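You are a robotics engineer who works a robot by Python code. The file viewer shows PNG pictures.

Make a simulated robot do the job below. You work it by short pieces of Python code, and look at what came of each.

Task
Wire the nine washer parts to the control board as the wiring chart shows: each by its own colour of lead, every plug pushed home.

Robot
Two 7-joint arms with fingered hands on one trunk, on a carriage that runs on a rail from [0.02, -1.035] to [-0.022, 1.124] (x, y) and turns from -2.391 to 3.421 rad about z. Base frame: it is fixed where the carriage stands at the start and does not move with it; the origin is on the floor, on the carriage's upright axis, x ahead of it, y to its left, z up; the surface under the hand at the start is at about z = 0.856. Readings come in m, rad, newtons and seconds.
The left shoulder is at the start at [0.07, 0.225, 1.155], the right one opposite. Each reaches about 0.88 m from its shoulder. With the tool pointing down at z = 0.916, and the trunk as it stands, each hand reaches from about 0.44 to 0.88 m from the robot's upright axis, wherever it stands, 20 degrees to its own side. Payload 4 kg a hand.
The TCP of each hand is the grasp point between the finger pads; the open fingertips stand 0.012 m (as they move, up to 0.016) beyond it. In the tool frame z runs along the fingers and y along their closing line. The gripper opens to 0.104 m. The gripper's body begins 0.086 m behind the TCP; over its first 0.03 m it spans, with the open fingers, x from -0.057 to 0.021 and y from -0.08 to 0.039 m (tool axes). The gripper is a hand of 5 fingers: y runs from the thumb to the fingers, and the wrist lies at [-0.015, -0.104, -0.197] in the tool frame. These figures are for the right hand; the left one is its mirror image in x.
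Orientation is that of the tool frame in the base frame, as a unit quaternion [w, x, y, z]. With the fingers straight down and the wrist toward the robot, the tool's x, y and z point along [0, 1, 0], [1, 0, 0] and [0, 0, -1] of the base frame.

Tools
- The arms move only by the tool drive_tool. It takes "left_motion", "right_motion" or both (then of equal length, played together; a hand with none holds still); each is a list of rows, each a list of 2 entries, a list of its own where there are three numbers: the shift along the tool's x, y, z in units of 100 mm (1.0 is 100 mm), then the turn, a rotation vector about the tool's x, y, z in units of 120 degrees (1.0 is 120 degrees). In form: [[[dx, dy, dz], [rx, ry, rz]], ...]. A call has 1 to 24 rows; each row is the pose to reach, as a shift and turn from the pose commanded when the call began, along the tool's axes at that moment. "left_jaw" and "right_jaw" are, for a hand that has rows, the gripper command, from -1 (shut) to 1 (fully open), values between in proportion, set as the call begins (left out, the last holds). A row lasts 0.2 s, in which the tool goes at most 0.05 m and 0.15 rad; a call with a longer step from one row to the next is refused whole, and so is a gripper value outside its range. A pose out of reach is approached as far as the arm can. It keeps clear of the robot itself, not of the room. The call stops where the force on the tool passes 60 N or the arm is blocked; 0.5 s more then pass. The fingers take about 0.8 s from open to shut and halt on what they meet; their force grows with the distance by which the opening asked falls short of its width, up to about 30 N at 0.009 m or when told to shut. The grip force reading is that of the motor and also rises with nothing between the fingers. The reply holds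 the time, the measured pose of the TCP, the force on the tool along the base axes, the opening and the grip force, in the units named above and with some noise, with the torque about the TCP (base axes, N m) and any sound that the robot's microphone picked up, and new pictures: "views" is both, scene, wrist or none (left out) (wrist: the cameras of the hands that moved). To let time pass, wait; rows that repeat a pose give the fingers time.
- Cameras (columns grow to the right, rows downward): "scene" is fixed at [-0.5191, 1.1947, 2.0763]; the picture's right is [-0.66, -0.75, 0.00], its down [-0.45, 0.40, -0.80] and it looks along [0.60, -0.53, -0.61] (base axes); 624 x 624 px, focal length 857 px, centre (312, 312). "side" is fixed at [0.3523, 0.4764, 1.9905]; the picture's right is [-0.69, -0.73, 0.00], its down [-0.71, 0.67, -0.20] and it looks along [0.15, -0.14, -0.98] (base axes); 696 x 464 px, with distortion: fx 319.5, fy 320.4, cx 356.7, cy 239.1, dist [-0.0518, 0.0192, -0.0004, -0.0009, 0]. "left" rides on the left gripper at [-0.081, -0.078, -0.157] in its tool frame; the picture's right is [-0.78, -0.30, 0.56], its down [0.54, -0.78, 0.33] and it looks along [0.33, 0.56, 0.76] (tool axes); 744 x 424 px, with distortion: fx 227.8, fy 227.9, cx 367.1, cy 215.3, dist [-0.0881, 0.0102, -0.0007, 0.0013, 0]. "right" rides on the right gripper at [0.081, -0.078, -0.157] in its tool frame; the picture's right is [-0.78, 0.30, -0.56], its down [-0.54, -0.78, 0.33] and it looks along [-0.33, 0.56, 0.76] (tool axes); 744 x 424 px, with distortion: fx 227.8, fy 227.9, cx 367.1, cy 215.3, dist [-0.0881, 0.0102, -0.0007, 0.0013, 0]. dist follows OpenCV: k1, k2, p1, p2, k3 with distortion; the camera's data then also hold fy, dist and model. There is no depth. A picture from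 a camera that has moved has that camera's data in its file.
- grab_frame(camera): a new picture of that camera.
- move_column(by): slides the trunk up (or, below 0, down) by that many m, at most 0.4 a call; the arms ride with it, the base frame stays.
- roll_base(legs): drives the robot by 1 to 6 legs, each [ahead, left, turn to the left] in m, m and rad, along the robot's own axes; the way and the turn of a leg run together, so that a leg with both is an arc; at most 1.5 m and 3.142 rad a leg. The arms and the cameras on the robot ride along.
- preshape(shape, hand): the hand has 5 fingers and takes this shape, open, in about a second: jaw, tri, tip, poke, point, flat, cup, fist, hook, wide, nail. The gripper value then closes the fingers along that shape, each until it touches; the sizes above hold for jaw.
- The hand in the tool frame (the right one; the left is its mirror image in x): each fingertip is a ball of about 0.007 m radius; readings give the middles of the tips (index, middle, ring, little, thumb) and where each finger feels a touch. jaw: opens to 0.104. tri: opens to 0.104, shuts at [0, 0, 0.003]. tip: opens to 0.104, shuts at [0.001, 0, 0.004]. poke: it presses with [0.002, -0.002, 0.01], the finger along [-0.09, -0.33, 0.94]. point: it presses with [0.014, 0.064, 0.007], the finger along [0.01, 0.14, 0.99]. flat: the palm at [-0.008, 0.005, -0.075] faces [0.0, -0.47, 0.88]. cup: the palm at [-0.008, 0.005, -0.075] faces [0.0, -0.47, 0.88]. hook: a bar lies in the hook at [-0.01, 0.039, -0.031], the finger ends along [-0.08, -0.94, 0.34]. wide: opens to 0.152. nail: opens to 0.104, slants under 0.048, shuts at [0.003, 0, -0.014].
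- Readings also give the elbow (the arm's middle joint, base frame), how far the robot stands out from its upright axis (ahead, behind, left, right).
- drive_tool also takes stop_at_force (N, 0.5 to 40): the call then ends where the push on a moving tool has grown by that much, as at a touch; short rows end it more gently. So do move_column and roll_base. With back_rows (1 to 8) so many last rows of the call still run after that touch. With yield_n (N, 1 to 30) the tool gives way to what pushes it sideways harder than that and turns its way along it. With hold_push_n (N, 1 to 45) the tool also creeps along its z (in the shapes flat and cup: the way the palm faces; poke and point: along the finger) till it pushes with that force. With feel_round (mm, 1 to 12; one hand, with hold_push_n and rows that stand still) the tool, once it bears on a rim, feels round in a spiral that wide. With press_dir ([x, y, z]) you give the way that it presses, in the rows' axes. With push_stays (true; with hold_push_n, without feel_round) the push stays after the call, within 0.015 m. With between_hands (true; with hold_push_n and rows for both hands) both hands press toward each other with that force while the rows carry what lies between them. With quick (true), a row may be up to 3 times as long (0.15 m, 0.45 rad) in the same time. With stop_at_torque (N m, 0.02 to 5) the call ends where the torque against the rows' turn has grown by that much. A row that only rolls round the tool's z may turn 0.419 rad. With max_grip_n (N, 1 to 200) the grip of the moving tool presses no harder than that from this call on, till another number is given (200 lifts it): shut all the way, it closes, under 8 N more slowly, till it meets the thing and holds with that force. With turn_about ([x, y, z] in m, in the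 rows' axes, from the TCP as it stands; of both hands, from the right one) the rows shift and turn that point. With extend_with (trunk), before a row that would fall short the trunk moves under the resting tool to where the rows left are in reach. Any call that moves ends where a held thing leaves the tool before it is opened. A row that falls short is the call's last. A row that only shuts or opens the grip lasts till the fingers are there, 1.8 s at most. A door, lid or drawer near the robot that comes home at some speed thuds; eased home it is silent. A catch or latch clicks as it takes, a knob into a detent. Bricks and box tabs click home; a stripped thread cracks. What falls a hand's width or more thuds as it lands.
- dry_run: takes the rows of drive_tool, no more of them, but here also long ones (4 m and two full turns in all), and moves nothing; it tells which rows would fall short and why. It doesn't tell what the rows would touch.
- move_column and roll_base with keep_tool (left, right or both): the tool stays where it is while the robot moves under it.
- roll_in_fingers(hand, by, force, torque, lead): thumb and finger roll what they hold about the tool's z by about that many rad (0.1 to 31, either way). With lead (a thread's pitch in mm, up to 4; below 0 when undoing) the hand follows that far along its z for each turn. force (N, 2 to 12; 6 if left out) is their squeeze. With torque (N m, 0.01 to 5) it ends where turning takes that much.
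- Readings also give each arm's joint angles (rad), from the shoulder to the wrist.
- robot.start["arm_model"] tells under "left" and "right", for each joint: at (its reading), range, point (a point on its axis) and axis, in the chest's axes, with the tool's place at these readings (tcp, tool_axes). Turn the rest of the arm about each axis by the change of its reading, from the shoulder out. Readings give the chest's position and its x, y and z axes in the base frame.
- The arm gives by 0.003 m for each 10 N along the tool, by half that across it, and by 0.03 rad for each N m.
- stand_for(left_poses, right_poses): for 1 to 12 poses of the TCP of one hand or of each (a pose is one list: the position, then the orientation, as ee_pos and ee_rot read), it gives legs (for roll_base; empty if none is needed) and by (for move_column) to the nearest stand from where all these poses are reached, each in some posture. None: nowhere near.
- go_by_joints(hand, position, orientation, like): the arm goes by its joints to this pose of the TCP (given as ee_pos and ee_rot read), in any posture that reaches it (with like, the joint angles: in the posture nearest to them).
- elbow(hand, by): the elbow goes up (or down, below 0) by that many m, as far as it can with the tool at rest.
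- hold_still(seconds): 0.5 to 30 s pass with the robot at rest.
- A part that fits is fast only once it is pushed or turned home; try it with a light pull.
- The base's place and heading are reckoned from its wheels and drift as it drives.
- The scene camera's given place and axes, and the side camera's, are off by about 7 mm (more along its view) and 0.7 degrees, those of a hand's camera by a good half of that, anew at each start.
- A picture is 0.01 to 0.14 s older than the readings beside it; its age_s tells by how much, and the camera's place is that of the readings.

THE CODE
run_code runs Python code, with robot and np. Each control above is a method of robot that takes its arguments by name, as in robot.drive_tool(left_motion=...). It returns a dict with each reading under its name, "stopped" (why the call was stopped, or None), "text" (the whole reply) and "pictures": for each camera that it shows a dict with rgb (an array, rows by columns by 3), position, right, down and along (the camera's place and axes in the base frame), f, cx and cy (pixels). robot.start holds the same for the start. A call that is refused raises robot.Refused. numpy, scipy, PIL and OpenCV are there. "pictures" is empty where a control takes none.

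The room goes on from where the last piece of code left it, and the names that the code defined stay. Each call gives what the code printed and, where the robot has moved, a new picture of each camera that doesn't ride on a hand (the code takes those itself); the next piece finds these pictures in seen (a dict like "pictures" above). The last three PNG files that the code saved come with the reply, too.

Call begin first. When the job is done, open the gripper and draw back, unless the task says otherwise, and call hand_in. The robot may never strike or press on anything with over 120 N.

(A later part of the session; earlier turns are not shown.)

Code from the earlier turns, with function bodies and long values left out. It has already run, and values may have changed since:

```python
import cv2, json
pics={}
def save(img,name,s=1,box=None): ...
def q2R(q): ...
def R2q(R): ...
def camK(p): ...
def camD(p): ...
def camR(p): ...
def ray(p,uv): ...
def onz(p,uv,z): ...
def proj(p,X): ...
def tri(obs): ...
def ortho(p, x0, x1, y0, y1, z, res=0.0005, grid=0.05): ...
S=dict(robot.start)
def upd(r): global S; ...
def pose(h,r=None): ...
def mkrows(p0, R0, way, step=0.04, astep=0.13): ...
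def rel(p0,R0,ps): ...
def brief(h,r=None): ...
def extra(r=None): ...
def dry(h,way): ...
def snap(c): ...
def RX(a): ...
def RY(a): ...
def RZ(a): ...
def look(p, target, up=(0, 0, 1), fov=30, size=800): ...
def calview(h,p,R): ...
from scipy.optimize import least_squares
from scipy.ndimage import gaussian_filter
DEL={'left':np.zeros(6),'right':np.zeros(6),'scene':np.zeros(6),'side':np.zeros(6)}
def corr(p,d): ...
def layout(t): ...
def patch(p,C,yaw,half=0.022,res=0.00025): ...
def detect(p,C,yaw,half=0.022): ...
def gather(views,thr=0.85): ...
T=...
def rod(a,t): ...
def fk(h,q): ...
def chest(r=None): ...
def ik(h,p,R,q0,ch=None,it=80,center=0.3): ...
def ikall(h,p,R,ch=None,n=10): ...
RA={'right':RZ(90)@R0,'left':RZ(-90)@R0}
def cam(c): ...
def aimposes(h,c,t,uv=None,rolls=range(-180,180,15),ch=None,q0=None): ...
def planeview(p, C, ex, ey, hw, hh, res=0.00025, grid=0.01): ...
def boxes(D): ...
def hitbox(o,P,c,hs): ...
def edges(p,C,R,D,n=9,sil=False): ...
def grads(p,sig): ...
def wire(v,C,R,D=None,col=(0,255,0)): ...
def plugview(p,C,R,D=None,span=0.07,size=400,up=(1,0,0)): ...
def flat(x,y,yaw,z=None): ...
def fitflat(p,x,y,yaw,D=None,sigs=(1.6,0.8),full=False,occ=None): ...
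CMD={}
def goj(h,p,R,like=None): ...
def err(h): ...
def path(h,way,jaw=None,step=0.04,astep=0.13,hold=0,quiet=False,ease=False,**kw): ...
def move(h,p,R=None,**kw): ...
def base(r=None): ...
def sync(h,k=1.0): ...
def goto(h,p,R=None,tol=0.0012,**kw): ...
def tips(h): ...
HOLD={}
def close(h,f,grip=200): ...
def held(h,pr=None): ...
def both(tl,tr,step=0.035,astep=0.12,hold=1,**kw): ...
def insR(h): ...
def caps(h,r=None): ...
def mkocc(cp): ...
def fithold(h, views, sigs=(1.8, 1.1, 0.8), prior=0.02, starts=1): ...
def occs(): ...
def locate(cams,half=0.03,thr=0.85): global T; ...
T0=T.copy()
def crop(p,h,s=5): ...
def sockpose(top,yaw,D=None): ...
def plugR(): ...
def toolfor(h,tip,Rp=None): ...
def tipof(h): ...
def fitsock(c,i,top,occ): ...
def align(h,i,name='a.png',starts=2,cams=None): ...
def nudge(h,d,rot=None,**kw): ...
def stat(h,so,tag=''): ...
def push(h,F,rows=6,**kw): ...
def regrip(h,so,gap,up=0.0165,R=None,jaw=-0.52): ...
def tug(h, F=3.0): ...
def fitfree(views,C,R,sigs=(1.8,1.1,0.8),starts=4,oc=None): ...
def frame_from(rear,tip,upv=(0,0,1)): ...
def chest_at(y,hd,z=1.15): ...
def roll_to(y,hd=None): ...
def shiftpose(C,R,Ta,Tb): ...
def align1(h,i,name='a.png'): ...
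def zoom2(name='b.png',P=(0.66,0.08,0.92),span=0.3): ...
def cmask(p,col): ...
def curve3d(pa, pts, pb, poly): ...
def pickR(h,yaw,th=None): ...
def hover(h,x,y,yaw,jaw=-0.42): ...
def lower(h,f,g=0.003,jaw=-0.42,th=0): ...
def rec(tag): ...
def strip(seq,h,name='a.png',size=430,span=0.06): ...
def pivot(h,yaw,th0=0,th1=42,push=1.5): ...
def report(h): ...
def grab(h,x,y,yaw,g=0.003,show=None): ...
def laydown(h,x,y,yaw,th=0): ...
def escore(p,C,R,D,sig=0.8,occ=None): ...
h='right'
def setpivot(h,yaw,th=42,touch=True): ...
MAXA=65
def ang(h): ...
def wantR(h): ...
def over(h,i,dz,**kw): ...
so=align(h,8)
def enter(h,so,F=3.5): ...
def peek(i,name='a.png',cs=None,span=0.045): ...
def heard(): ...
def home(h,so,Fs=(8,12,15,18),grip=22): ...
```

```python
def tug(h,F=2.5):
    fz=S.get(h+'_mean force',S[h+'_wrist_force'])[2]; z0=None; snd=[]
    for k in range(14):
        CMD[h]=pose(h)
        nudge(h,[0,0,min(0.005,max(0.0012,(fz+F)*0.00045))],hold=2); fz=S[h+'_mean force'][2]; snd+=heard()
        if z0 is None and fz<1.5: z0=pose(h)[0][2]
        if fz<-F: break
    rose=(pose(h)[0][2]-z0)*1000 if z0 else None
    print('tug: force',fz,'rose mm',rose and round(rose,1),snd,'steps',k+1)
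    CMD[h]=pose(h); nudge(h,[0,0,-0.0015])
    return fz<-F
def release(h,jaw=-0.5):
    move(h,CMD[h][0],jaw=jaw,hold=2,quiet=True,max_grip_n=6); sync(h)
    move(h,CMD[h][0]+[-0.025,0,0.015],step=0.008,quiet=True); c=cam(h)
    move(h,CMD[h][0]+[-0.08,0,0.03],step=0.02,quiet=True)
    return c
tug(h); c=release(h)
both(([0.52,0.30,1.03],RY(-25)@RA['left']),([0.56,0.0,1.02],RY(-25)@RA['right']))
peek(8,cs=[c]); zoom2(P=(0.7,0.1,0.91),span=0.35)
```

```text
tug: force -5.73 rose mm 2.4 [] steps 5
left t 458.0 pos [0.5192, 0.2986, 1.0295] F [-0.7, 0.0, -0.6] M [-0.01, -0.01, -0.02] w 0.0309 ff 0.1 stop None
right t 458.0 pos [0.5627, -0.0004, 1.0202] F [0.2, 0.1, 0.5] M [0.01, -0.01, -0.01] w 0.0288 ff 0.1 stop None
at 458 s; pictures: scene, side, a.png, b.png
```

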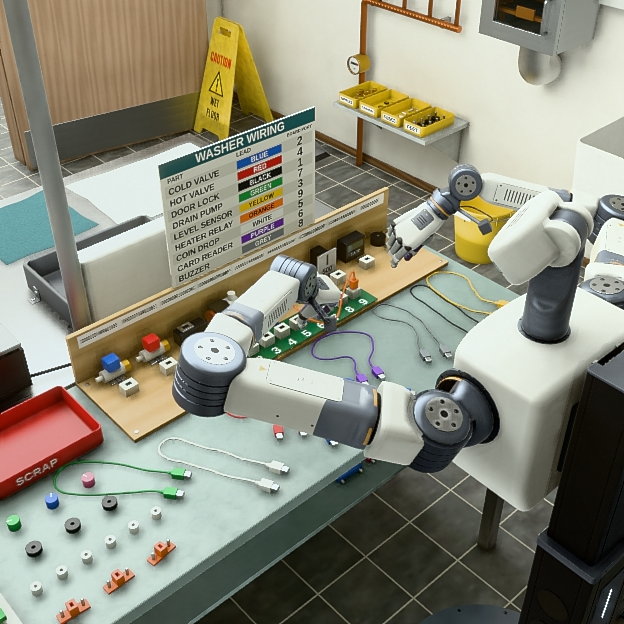

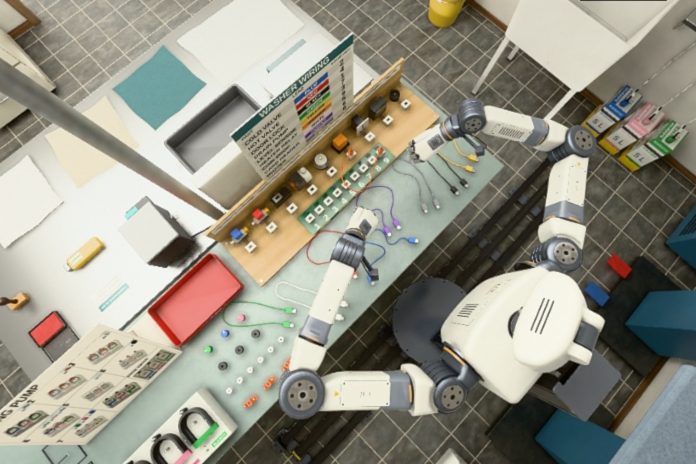

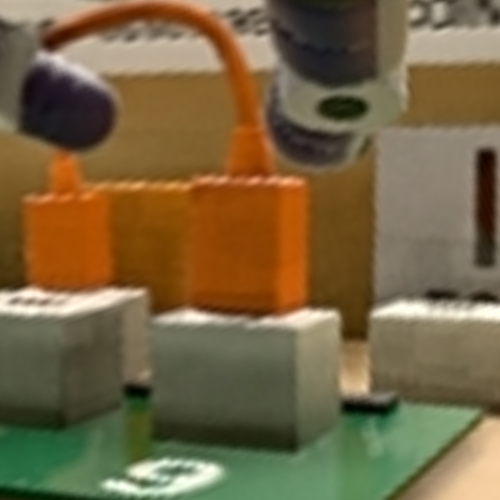

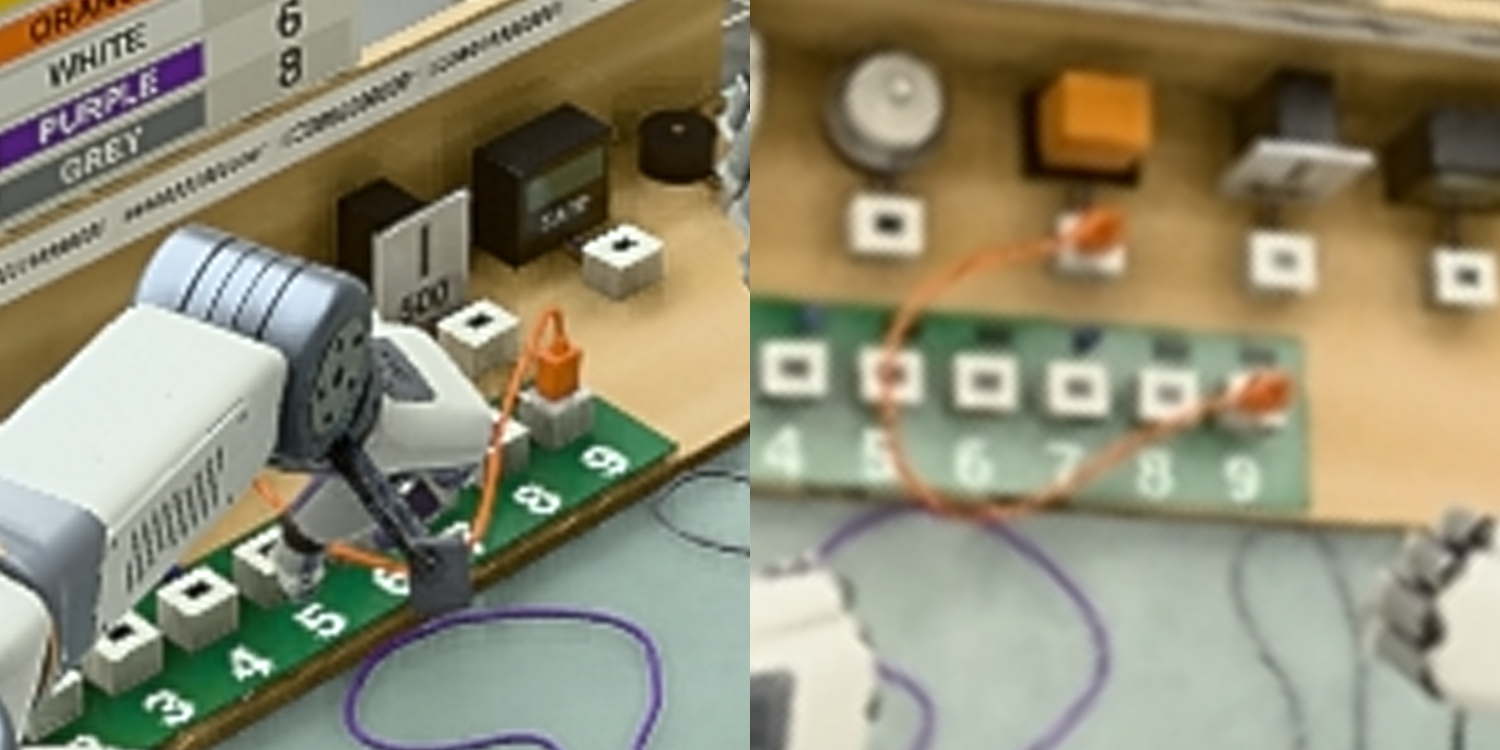

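```python
def calfixed(name,p,use):
    X=layout(T0); d=DEL[name].copy()
    for half in(0.04,0.024):
        q=corr(p,d); ob=[]
        for i in use:
            im,ok=patch(q,X[i],T0[3],half+0.012,0.001)
            gr=im[...,2].astype(np.float32)
            g=np.arange(-17,18); tm=((abs(g)[:,None]<12)&(abs(g)[None,:]<14.5))*1.-0.8*((abs(g)[:,None]<4.5)&(abs(g)[None,:]<6.5))
            m=cv2.matchTemplate(gr,gaussian_filter(tm,2).astype(np.float32),cv2.TM_CCOEFF_NORMED); a,b=np.unravel_index(m.argmax(),m.shape)
            if m.max()>0.55: ob.append((i,proj(q,X[i]+[-(a-(m.shape[0]-1)/2)*0.001,-(b-(m.shape[1]-1)/2)*0.001,0])[0]))
        s=least_squares(lambda v:np.concatenate([proj(corr(p,v),X[i])[0]-uv for i,uv in ob]+[v/np.array([0.01]*3+[0.015]*3)*0.3]),d,loss='soft_l1',f_scale=0.5,x_scale=0.001); d=s.x
        print(name,len(ob),d,np.abs(s.fun[:-6]).mean())
    DEL[name]=d
calfixed('side',pics['side'],[9,10,11,12,13,14,15]); 
calfixed('scene',pics['scene'],[9,10,11,12,16,17])
save(np.vstack([ortho(corr(pics[n],DEL[n]),0.62,0.85,-0.3,0.7,0.8835,0.0007,0.1) for n in('side','scene')]),'b.png')
goto('left',[0.60,0.27,0.98],RY(-25)@RA['left'],tol=0.01); goto('right',[0.62,0.0,0.98],RY(-25)@RA['right'],tol=0.01)
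c1,c2=cam('left'),cam('right')
va,vb=look(c1,[0.68,0.13,0.9],fov=45),look(c2,[0.68,0.13,0.9],fov=45)
save(np.hstack([va['rgb'],vb['rgb']]),'a.png')
```

```text
side 7 [ 0.0024  0.0007  0.0015 -0.0044  0.0063  0.0086] 0.03840611020881316
side 7 [ 0.0024  0.0007  0.0014 -0.0044  0.0063  0.0085] 0.004818126934379409
scene 6 [-0.0016 -0.0016  0.0055  0.007  -0.0082 -0.0012] 0.11499553853724602
scene 6 [-0.0011 -0.0018  0.0052  0.0069 -0.0087 -0.0018] 0.12374530390025029
at 461 s; pictures: scene, side, b.png, a.png
```

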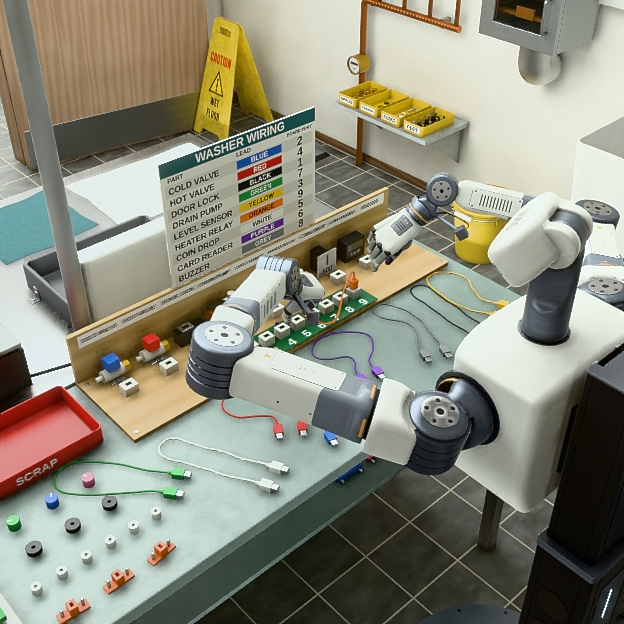

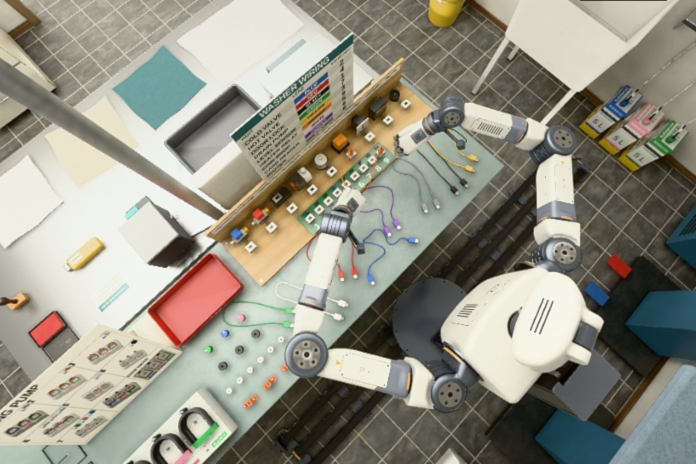

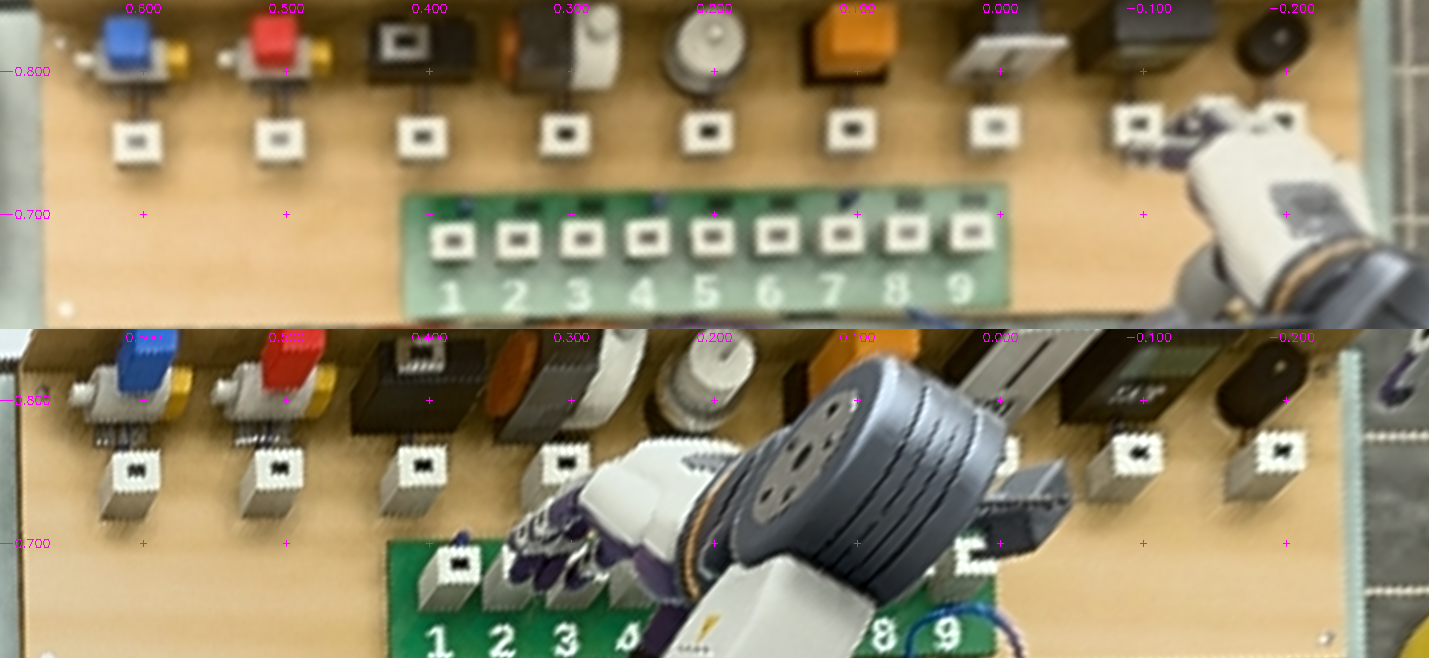

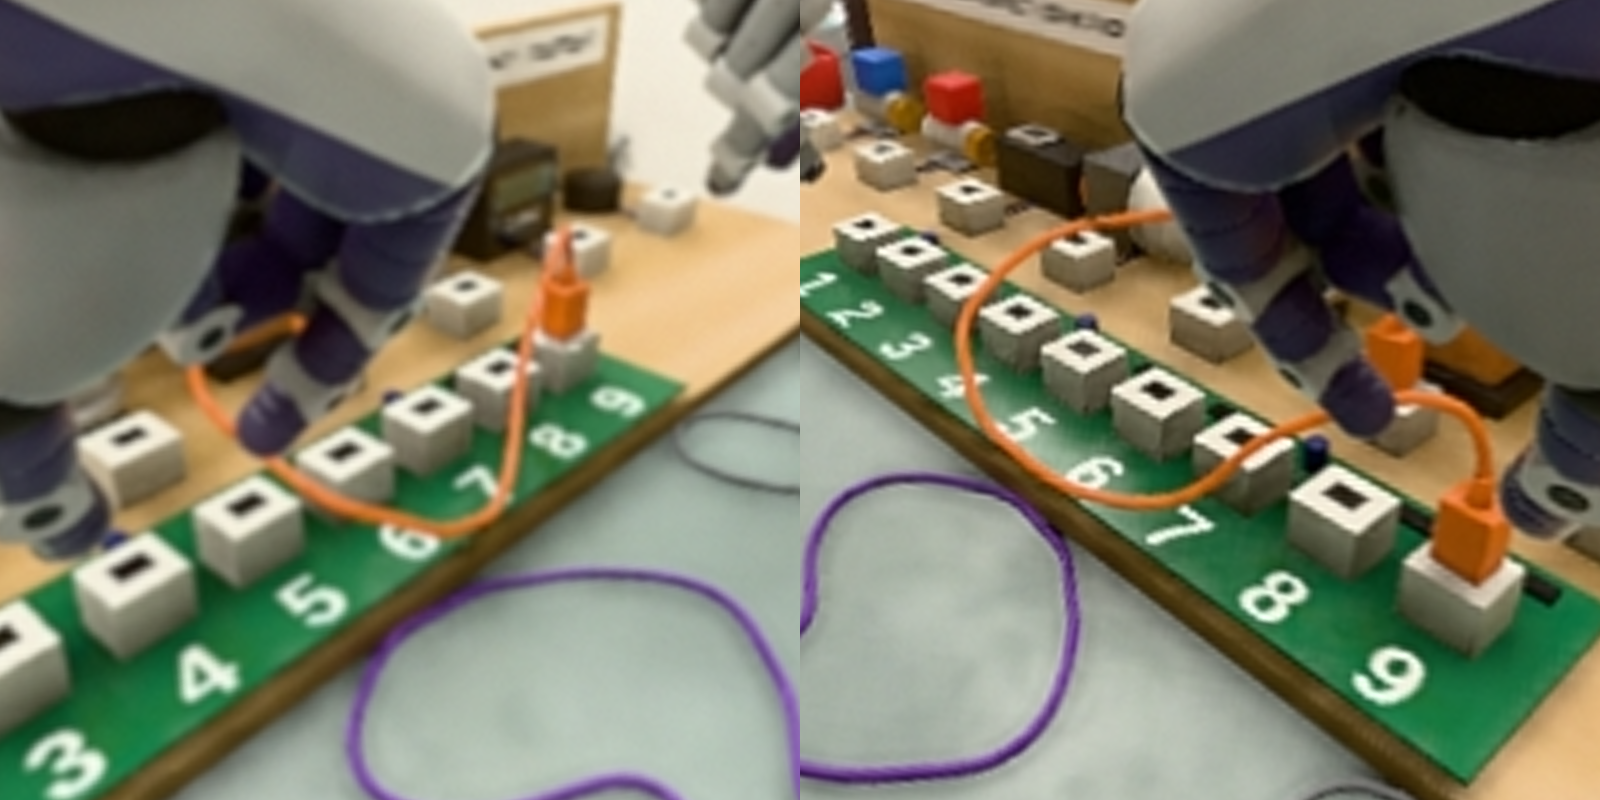

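```python
poly=[(370,214),(290,222),(220,255),(175,305),(162,350),(178,410),(215,455),(270,487),(330,500),(390,492),(440,460),(490,425),(540,408)]
pts=curve3d(va,[(195,370),(215,415),(270,462),(310,490),(360,514),(420,527),(470,525),(500,505),(515,450),(522,370)],vb,poly)
sd=cam('side'); v=look(sd,[0.68,0.13,0.9],(1,0,0),fov=15); im=v['rgb'].copy()
for u in proj(v,pts): cv2.circle(im,(int(u[0]),int(u[1])),3,(0,255,0),-1)
save(im,'a.png')
```

```text
(195, 370) [283. 225.] [0.6921 0.2094 0.9388] 0.3
(215, 415) [235. 248.] [0.6733 0.2158 0.9329] 0.4
(270, 462) [482. 431.] [0.7444 0.146  0.8482] 0.4
(310, 490) [172. 314.] [0.6385 0.2086 0.9192] 0.1
(360, 514) [163. 353.] [0.6274 0.1991 0.9113] 0.2
(420, 527) [327. 499.] [0.6555 0.1437 0.8605] 0.1
(470, 525) [215. 455.] [0.6192 0.1587 0.8904] 2.3
(500, 505) [215. 455.] [0.6141 0.1504 0.8971] 3.2
(515, 450) [343. 498.] [0.6375 0.1124 0.889 ] 0.1
(522, 370) [170. 322.] [0.6068 0.1524 0.95  ] 0.1
at 461 s; pictures: a.png
```

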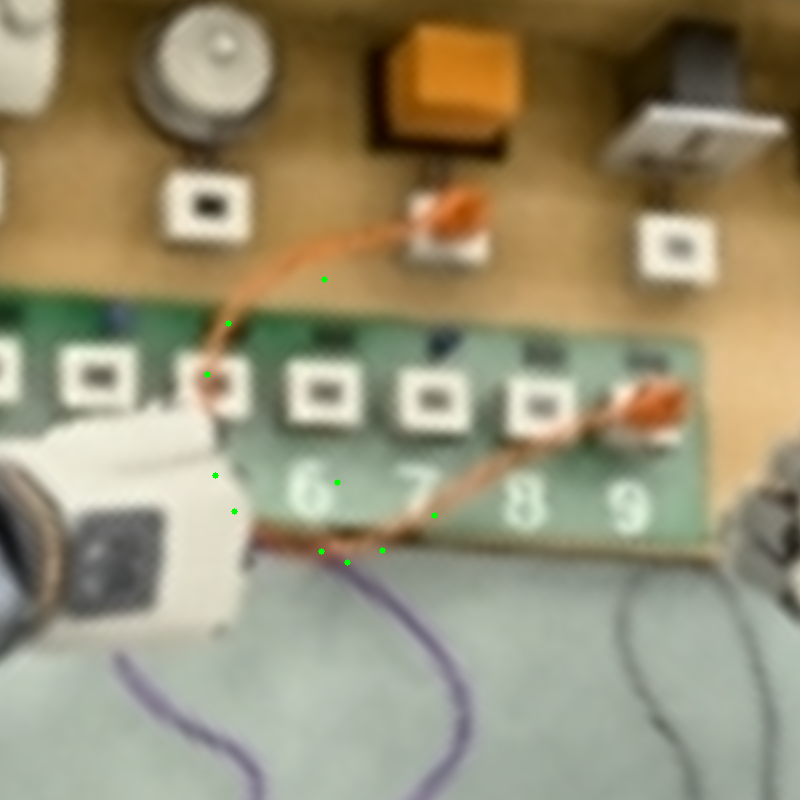

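```python
move('right',[0.52,-0.08,1.02],quiet=True)
Rn=RZ(-35)@RY(-58)@RA['left']
way=[([0.645,0.192,0.889],Rn),([0.655,0.185,0.93],Rn),([0.675,0.165,1.02],RZ(-30)@RY(-62)@RA['left']),([0.735,0.115,1.08],RZ(-15)@RY(-62)@RA['left']),([0.80,0.095,1.065],RZ(-5)@RY(-60)@RA['left']),([0.825,0.095,1.03],RY(-55)@RA['left'])]
print(dry('left',[([0.595,0.228,0.89],Rn)]+way)['text'])
goto('left',[0.595,0.228,0.93],Rn,jaw=-0.85,max_grip_n=3,tol=0.005); goto('left',[0.595,0.228,0.89],Rn,tol=0.003)
path('left',way[:2],step=0.008,stop_at_force=4)
c1,c2=cam('left'),cam('right')
save(np.hstack([look(c,[0.66,0.17,0.93],fov=45,size=600)['rgb'] for c in(c1,c2)]),'a.png')
```

```text
every row is in reach
left fingertips at the last pose, as now bent (base frame): [[0.829, 0.071, 1.028], [0.791, 0.098, 1.065], [0.794, 0.101, 1.083], [0.796, 0.103, 1.096], [0.828, 0.117, 1.029]]
left t 471.2 pos [0.6545, 0.1852, 0.9326] F [0.2, 0.3, 0.2] M [0.02, 0.0, -0.01] w 0.006 ff 0.1 stop None
at 471 s; pictures: scene, side, a.png
```

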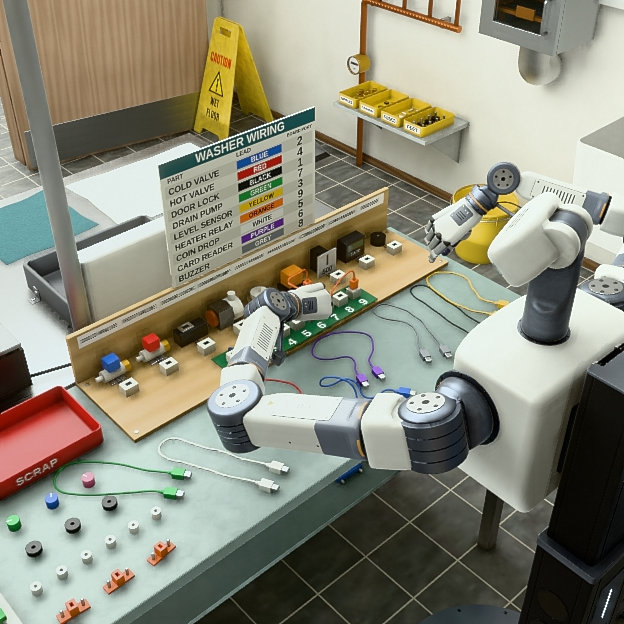

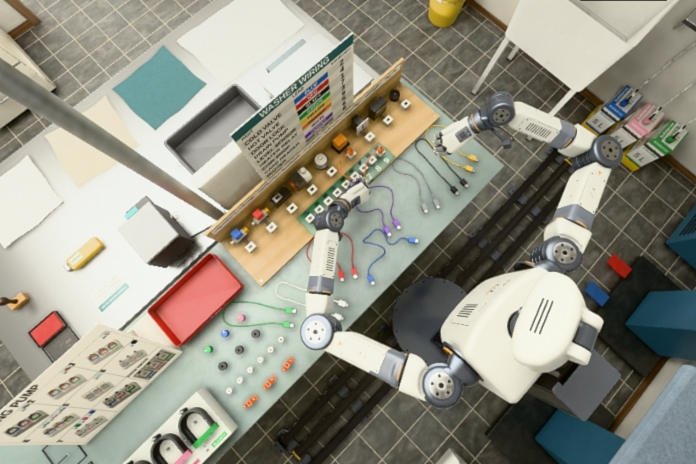

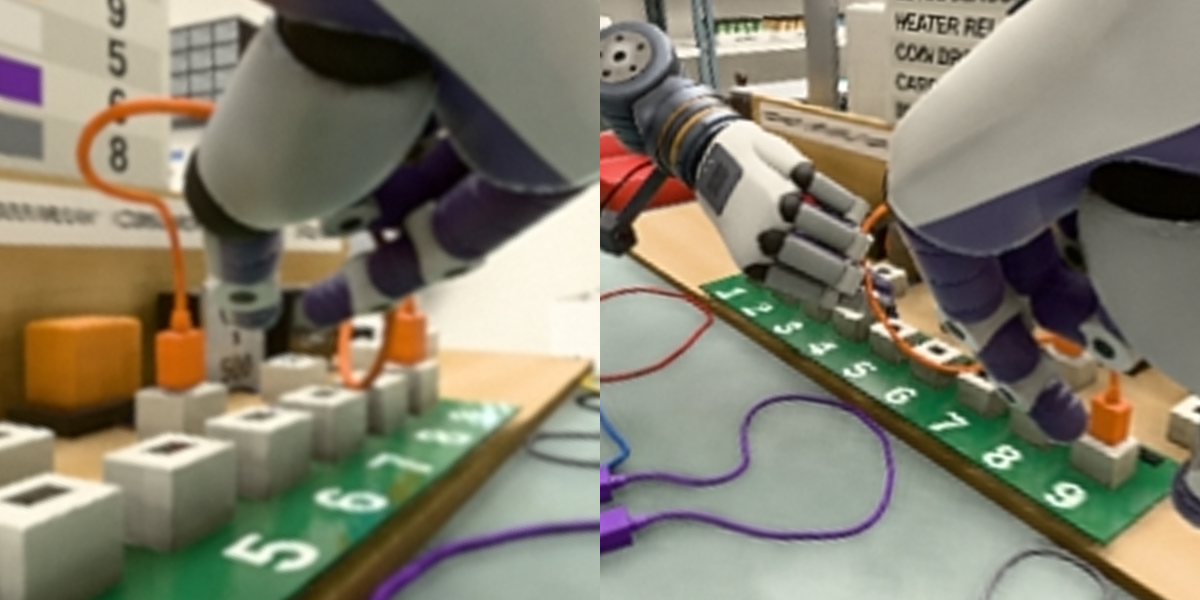

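```python
path('left',way[2:],step=0.008,astep=0.08,stop_at_force=4)
zoom2('a.png',P=(0.75,0.08,0.98),span=0.35)
if not S['stopped']:
    path('left',[([0.81,0.11,1.0],RY(-35)@RA['left']),([0.72,0.2,1.02],RY(-35)@RA['left']),([0.55,0.3,1.03],RY(-25)@RA['left'])],step=0.015,astep=0.1)
zoom2(P=(0.75,0.08,0.98),span=0.35)
```

```text
left t 484.6 pos [0.8251, 0.0943, 1.0312] F [0.4, -0.7, -0.1] M [-0.01, 0.02, -0.03] w 0.006 ff 0.2 stop None
SHORT [0.8205 0.0953 1.0265] [0.5864 0.2786 1.0279]
left t 485.4 pos [0.8205, 0.0953, 1.0265] F [1.6, -1.4, 0.2] M [-0.03, -0.01, 0.03] w 0.006 ff 0.0 stop None
   > left hand out of reach, approached as far as the arm can: row 1 (row 1: the arm is stretched; short by 0.003 m and 0.035 rad)
at 485 s; pictures: scene, side, a.png, b.png
```

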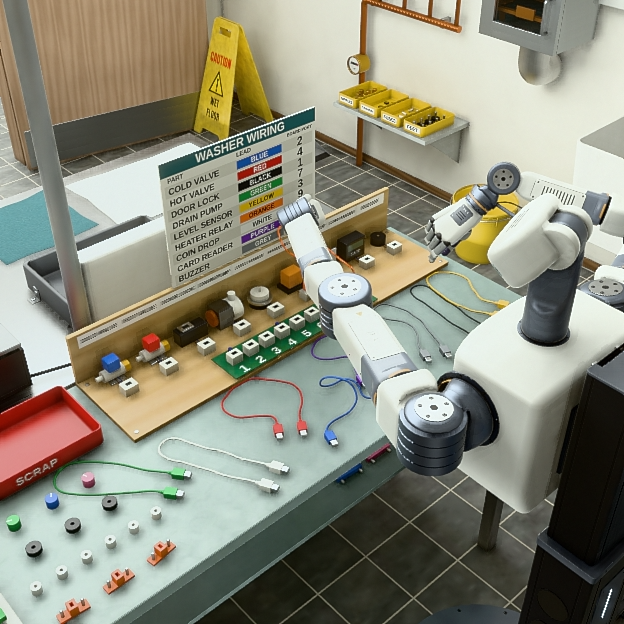

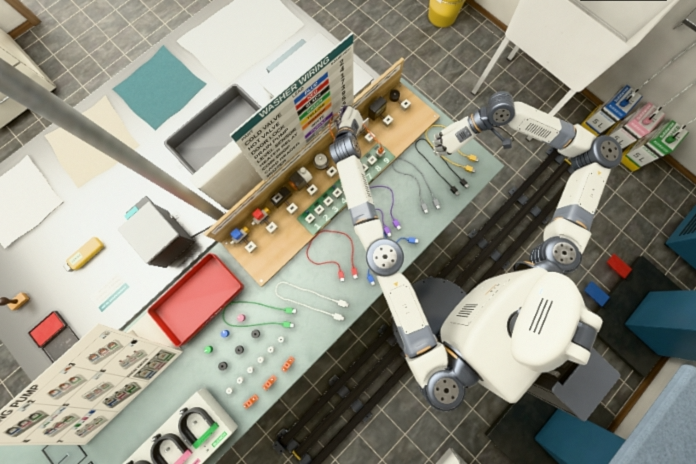

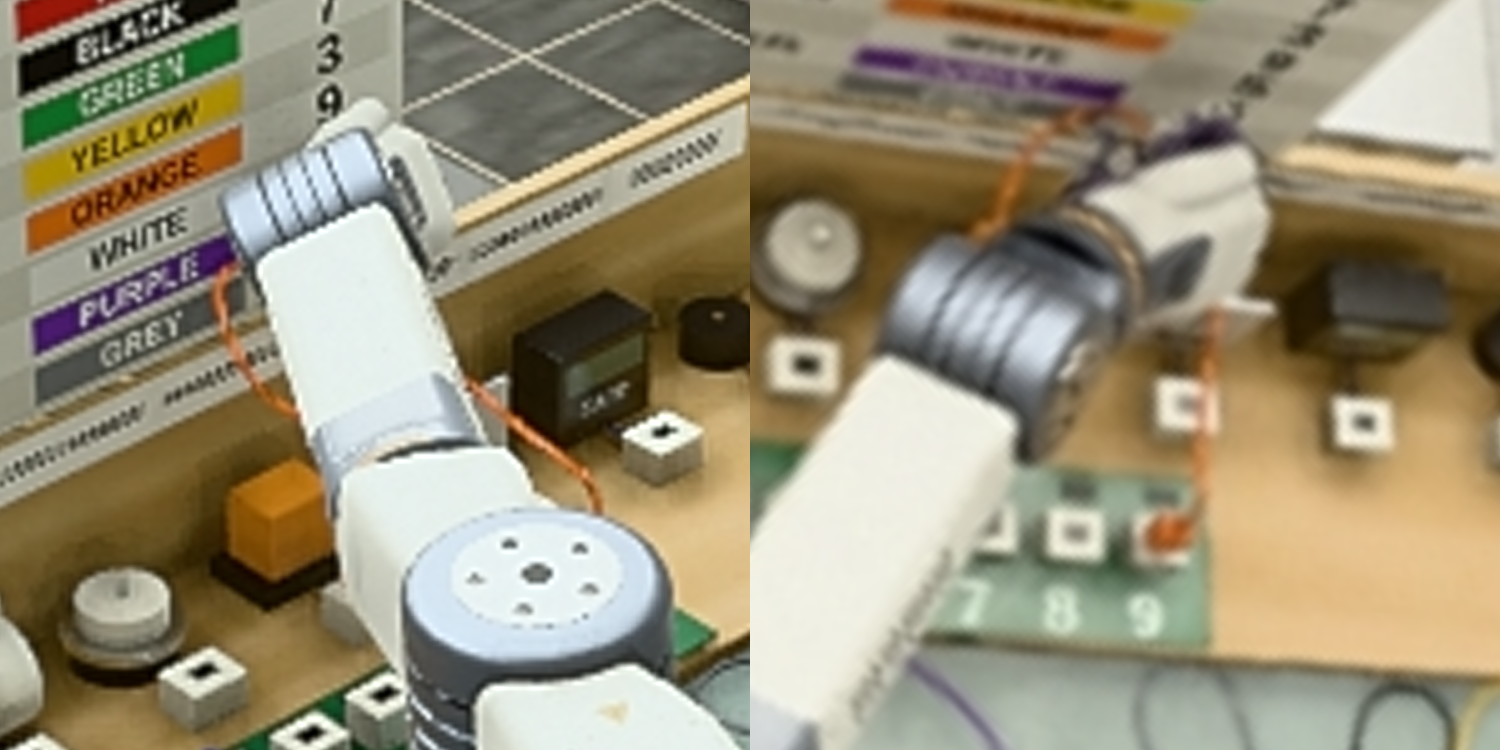

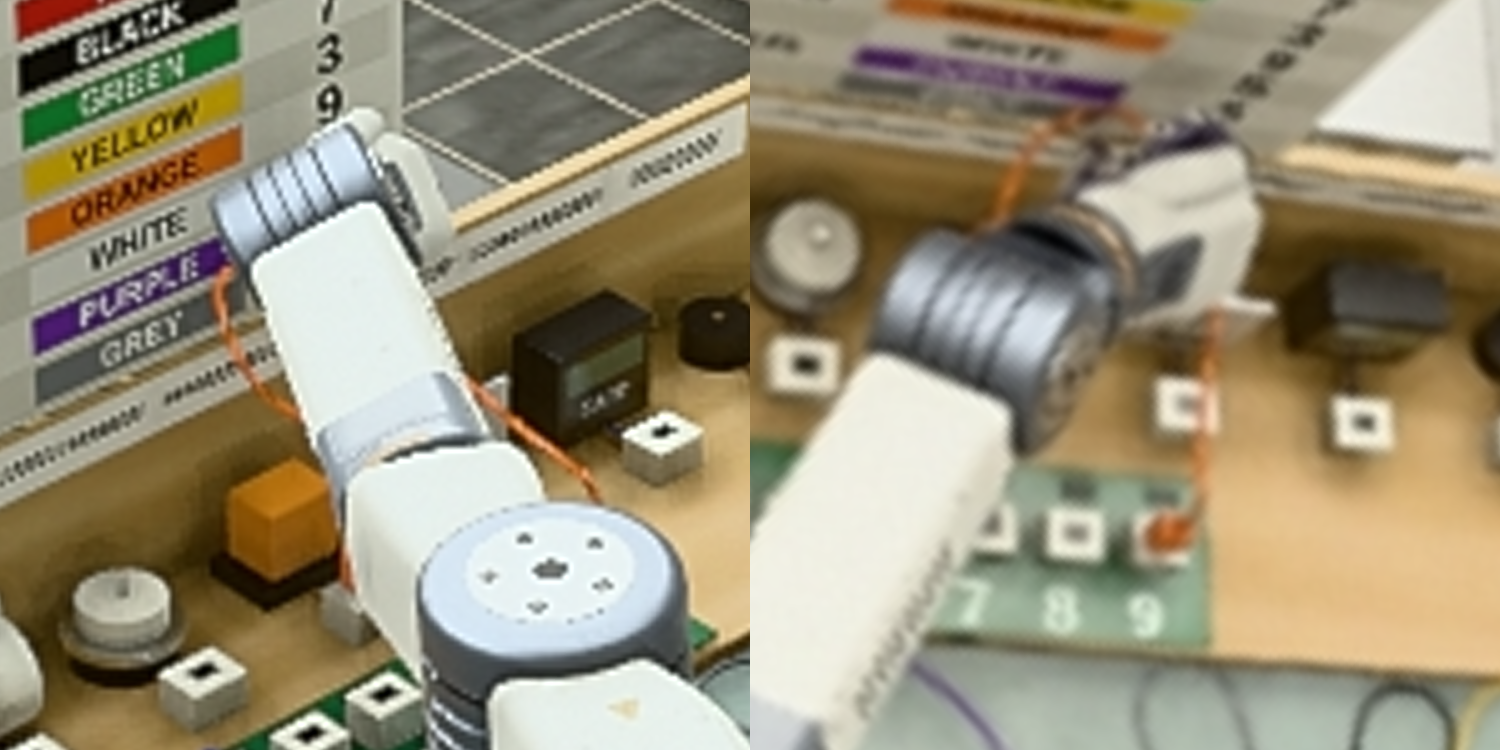

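```python
path('left',[([0.78,0.10,1.015],CMD['left'][1]),([0.70,0.12,1.03],CMD['left'][1])],step=0.012)
move('left',[0.55,0.3,1.03],RY(-25)@RA['left'])
zoom2(P=(0.75,0.08,0.96),span=0.35)
```

```text
left t 488.1 pos [0.6992, 0.1203, 1.028] F [0.3, 0.2, -0.1] M [0.0, -0.01, -0.03] w 0.006 ff 0.1 stop None
left t 489.8 pos [0.5525, 0.2982, 1.0324] F [0.1, 0.9, -0.4] M [-0.02, -0.01, -0.01] w 0.006 ff 0.1 stop None
at 490 s; pictures: scene, side, b.png
```

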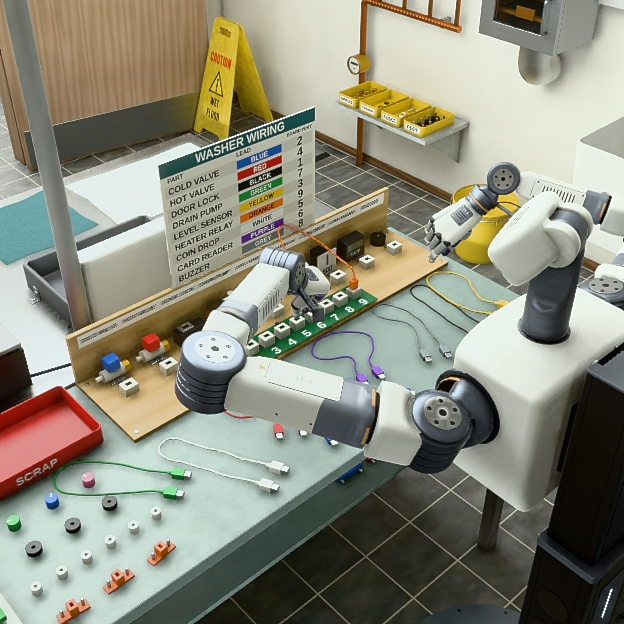

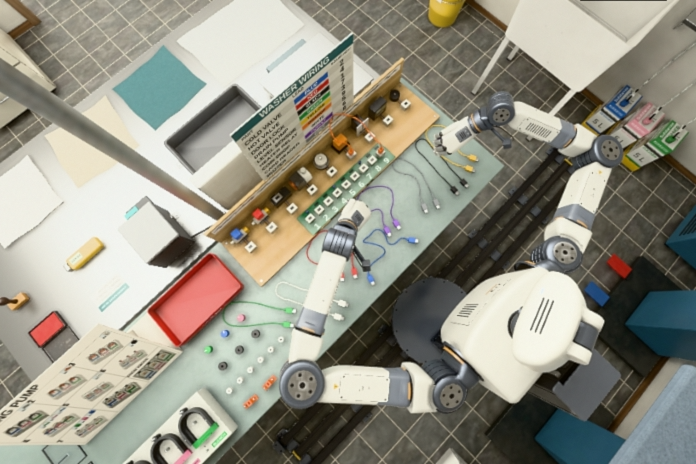

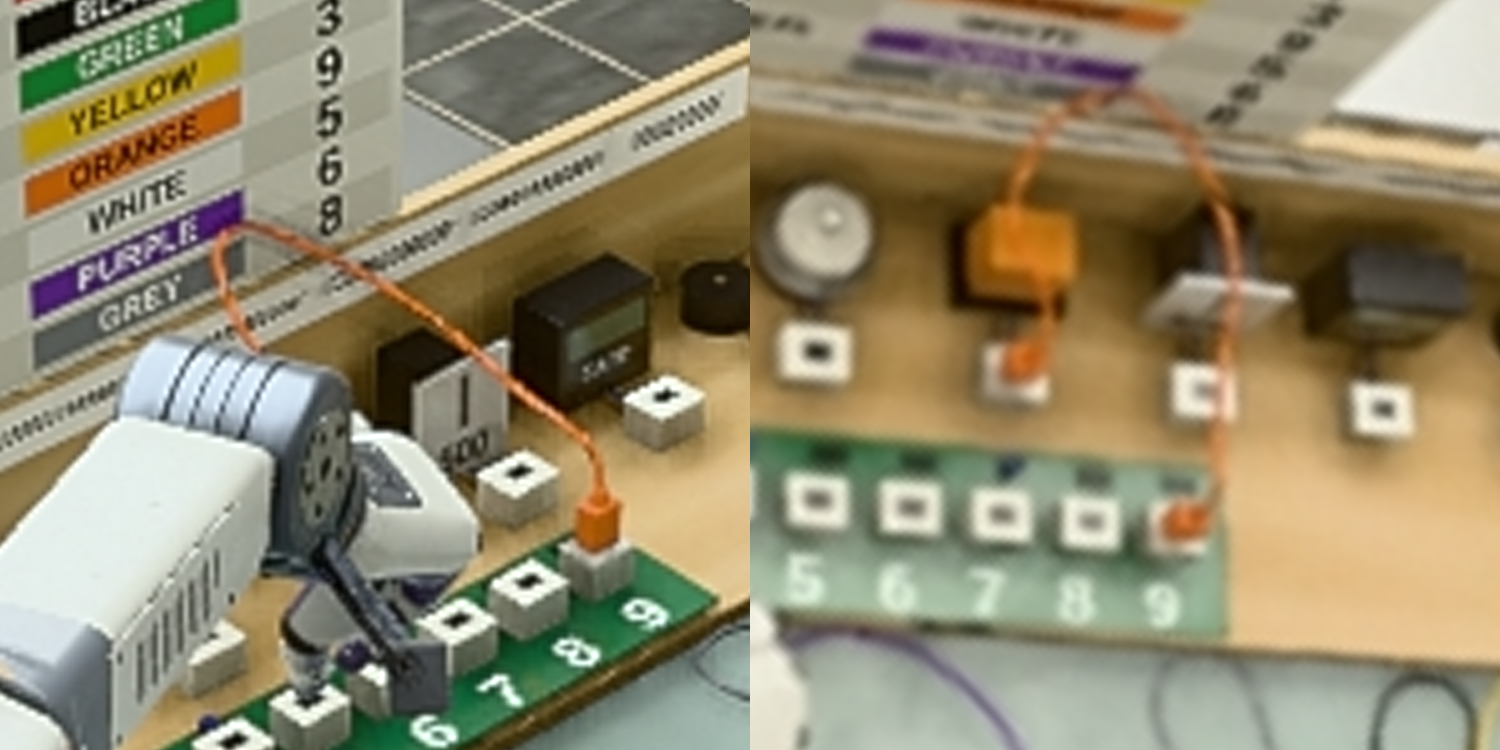

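```python
def stands(ps,ys,hds):
    out=[]
    for y in ys:
        for hd in hds:
            m=9
            for h_,p,R in ps:
                q,e,mg,P=ik(h_,p,R,[1.2,0.4,-1.15,1.45,1.8,-1.2,-0.5],chest_at(y,hd),it=40)
                m=min(m,mg if e<0.002 else -e)
            out.append((round(float(m),2),round(float(y),2),hd))
    return sorted(out,reverse=True)[:5]
def pickposes(h_,x,y,yaw): return [(h_,[x,y,0.863],pickR(h_,yaw,t)) for t in(0,42)]
print(stands(pickposes('left',0.47,0.69,36)+pickposes('right',0.5,0.655,38),np.arange(0.4,0.8,0.08),[0,12,25,35]))
def ready(z=1.03,dy=0.14,x=0.47):
    b=base(); Q=RZ(np.degrees(b[2])); o=np.array([b[0],b[1],0])
    both((o+Q@[x,dy,z],Q@RA['left']),(o+Q@[x,-dy,z],Q@RA['right']),left_jaw=-0.42,right_jaw=-0.42,max_grip_n=6)
ready(); roll_to(0.58,25)
c1,c2=cam('left'),cam('right')
save(np.hstack([ortho(c,0.33,0.75,0.5,0.95,0.857,0.0006) for c in(c1,c2)]),'a.png')
```

```text
[(0.24, 0.56, 35), (0.21, 0.48, 35), (0.18, 0.64, 25), (0.16, 0.72, 25), (0.16, 0.56, 25)]
left t 492.0 pos [0.4635, 0.3794, 1.0311] F [0.0, -0.3, -0.1] M [-0.01, 0.02, 0.02] w 0.0272 ff 0.1 stop None
right t 492.0 pos [0.4648, 0.1028, 1.032] F [0.1, 0.6, 0.4] M [0.01, -0.01, -0.03] w 0.0322 ff 0.0 stop None
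base [-0.0115  0.5775  0.442 ] None
at 496 s; pictures: scene, side, a.png
```

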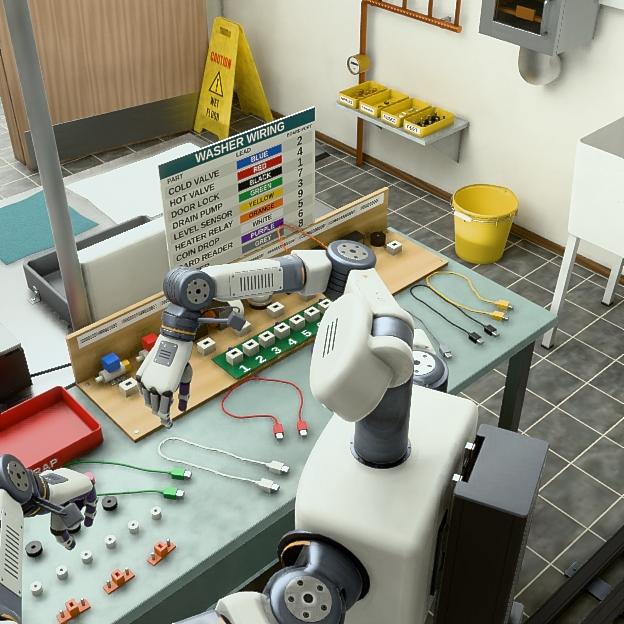

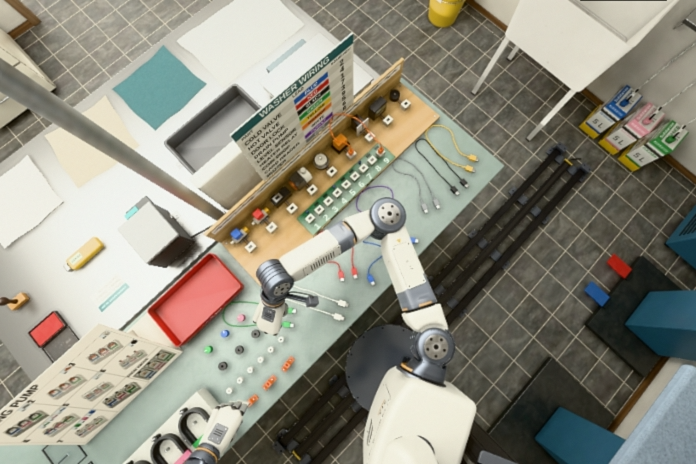

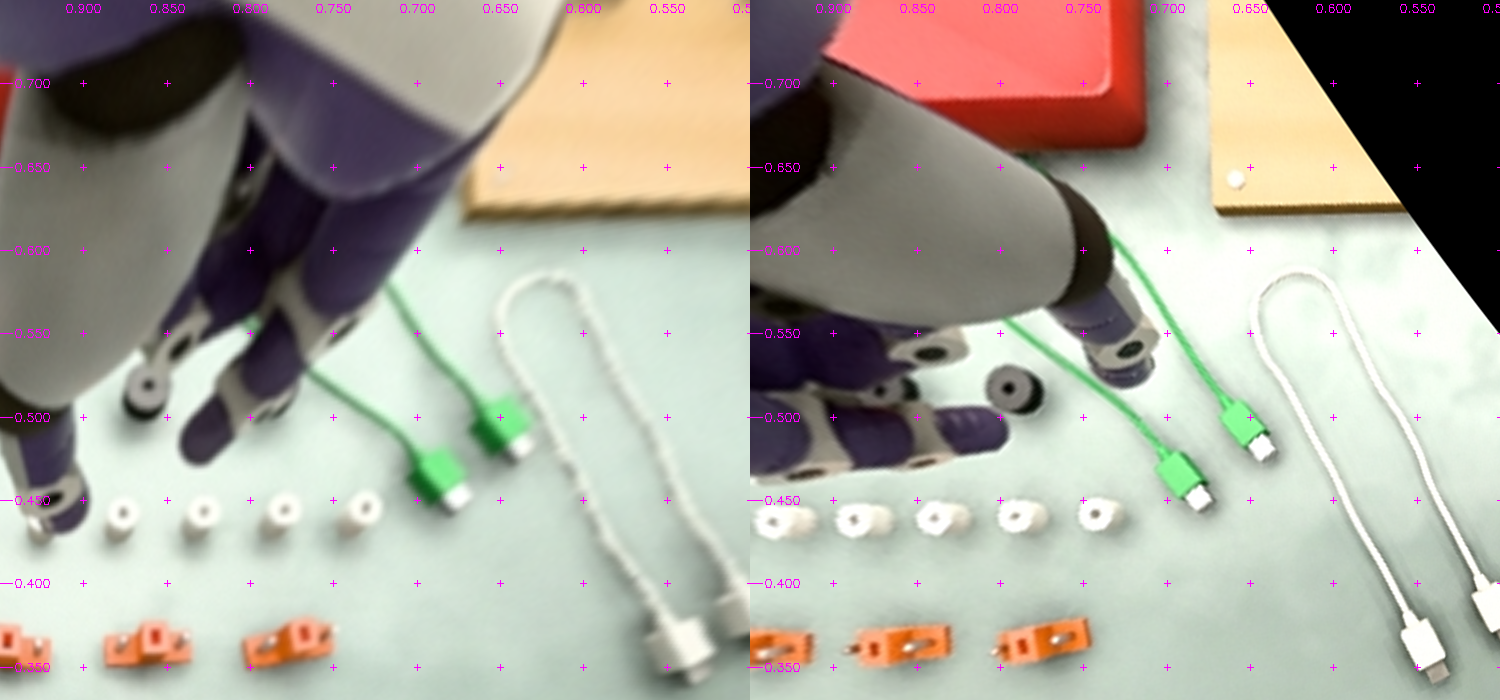

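```python
import inspect
print(base(), pose('left'), pose('right'))
```

```text
[-0.0115  0.5775  0.442 ] (array([0.352 , 0.9095, 1.0318]), array([[ 0.9058,  0.4237,  0.0028],
       [ 0.4237, -0.9058, -0.0035],
       [ 0.0011,  0.0043, -1.    ]])) (array([0.4689, 0.6581, 1.0319]), array([[-0.905 , -0.4255,  0.0011],
       [-0.4255,  0.905 ,  0.0043],
       [-0.0028,  0.0035, -1.    ]]))
at 496 s; pictures: none, as the robot has not moved
```

```python
c=cam('side'); save(ortho(c,0.3,0.9,-0.35,0.95,0.86,res=0.001),'a.png')
```

```text
at 496 s; pictures: a.png
```

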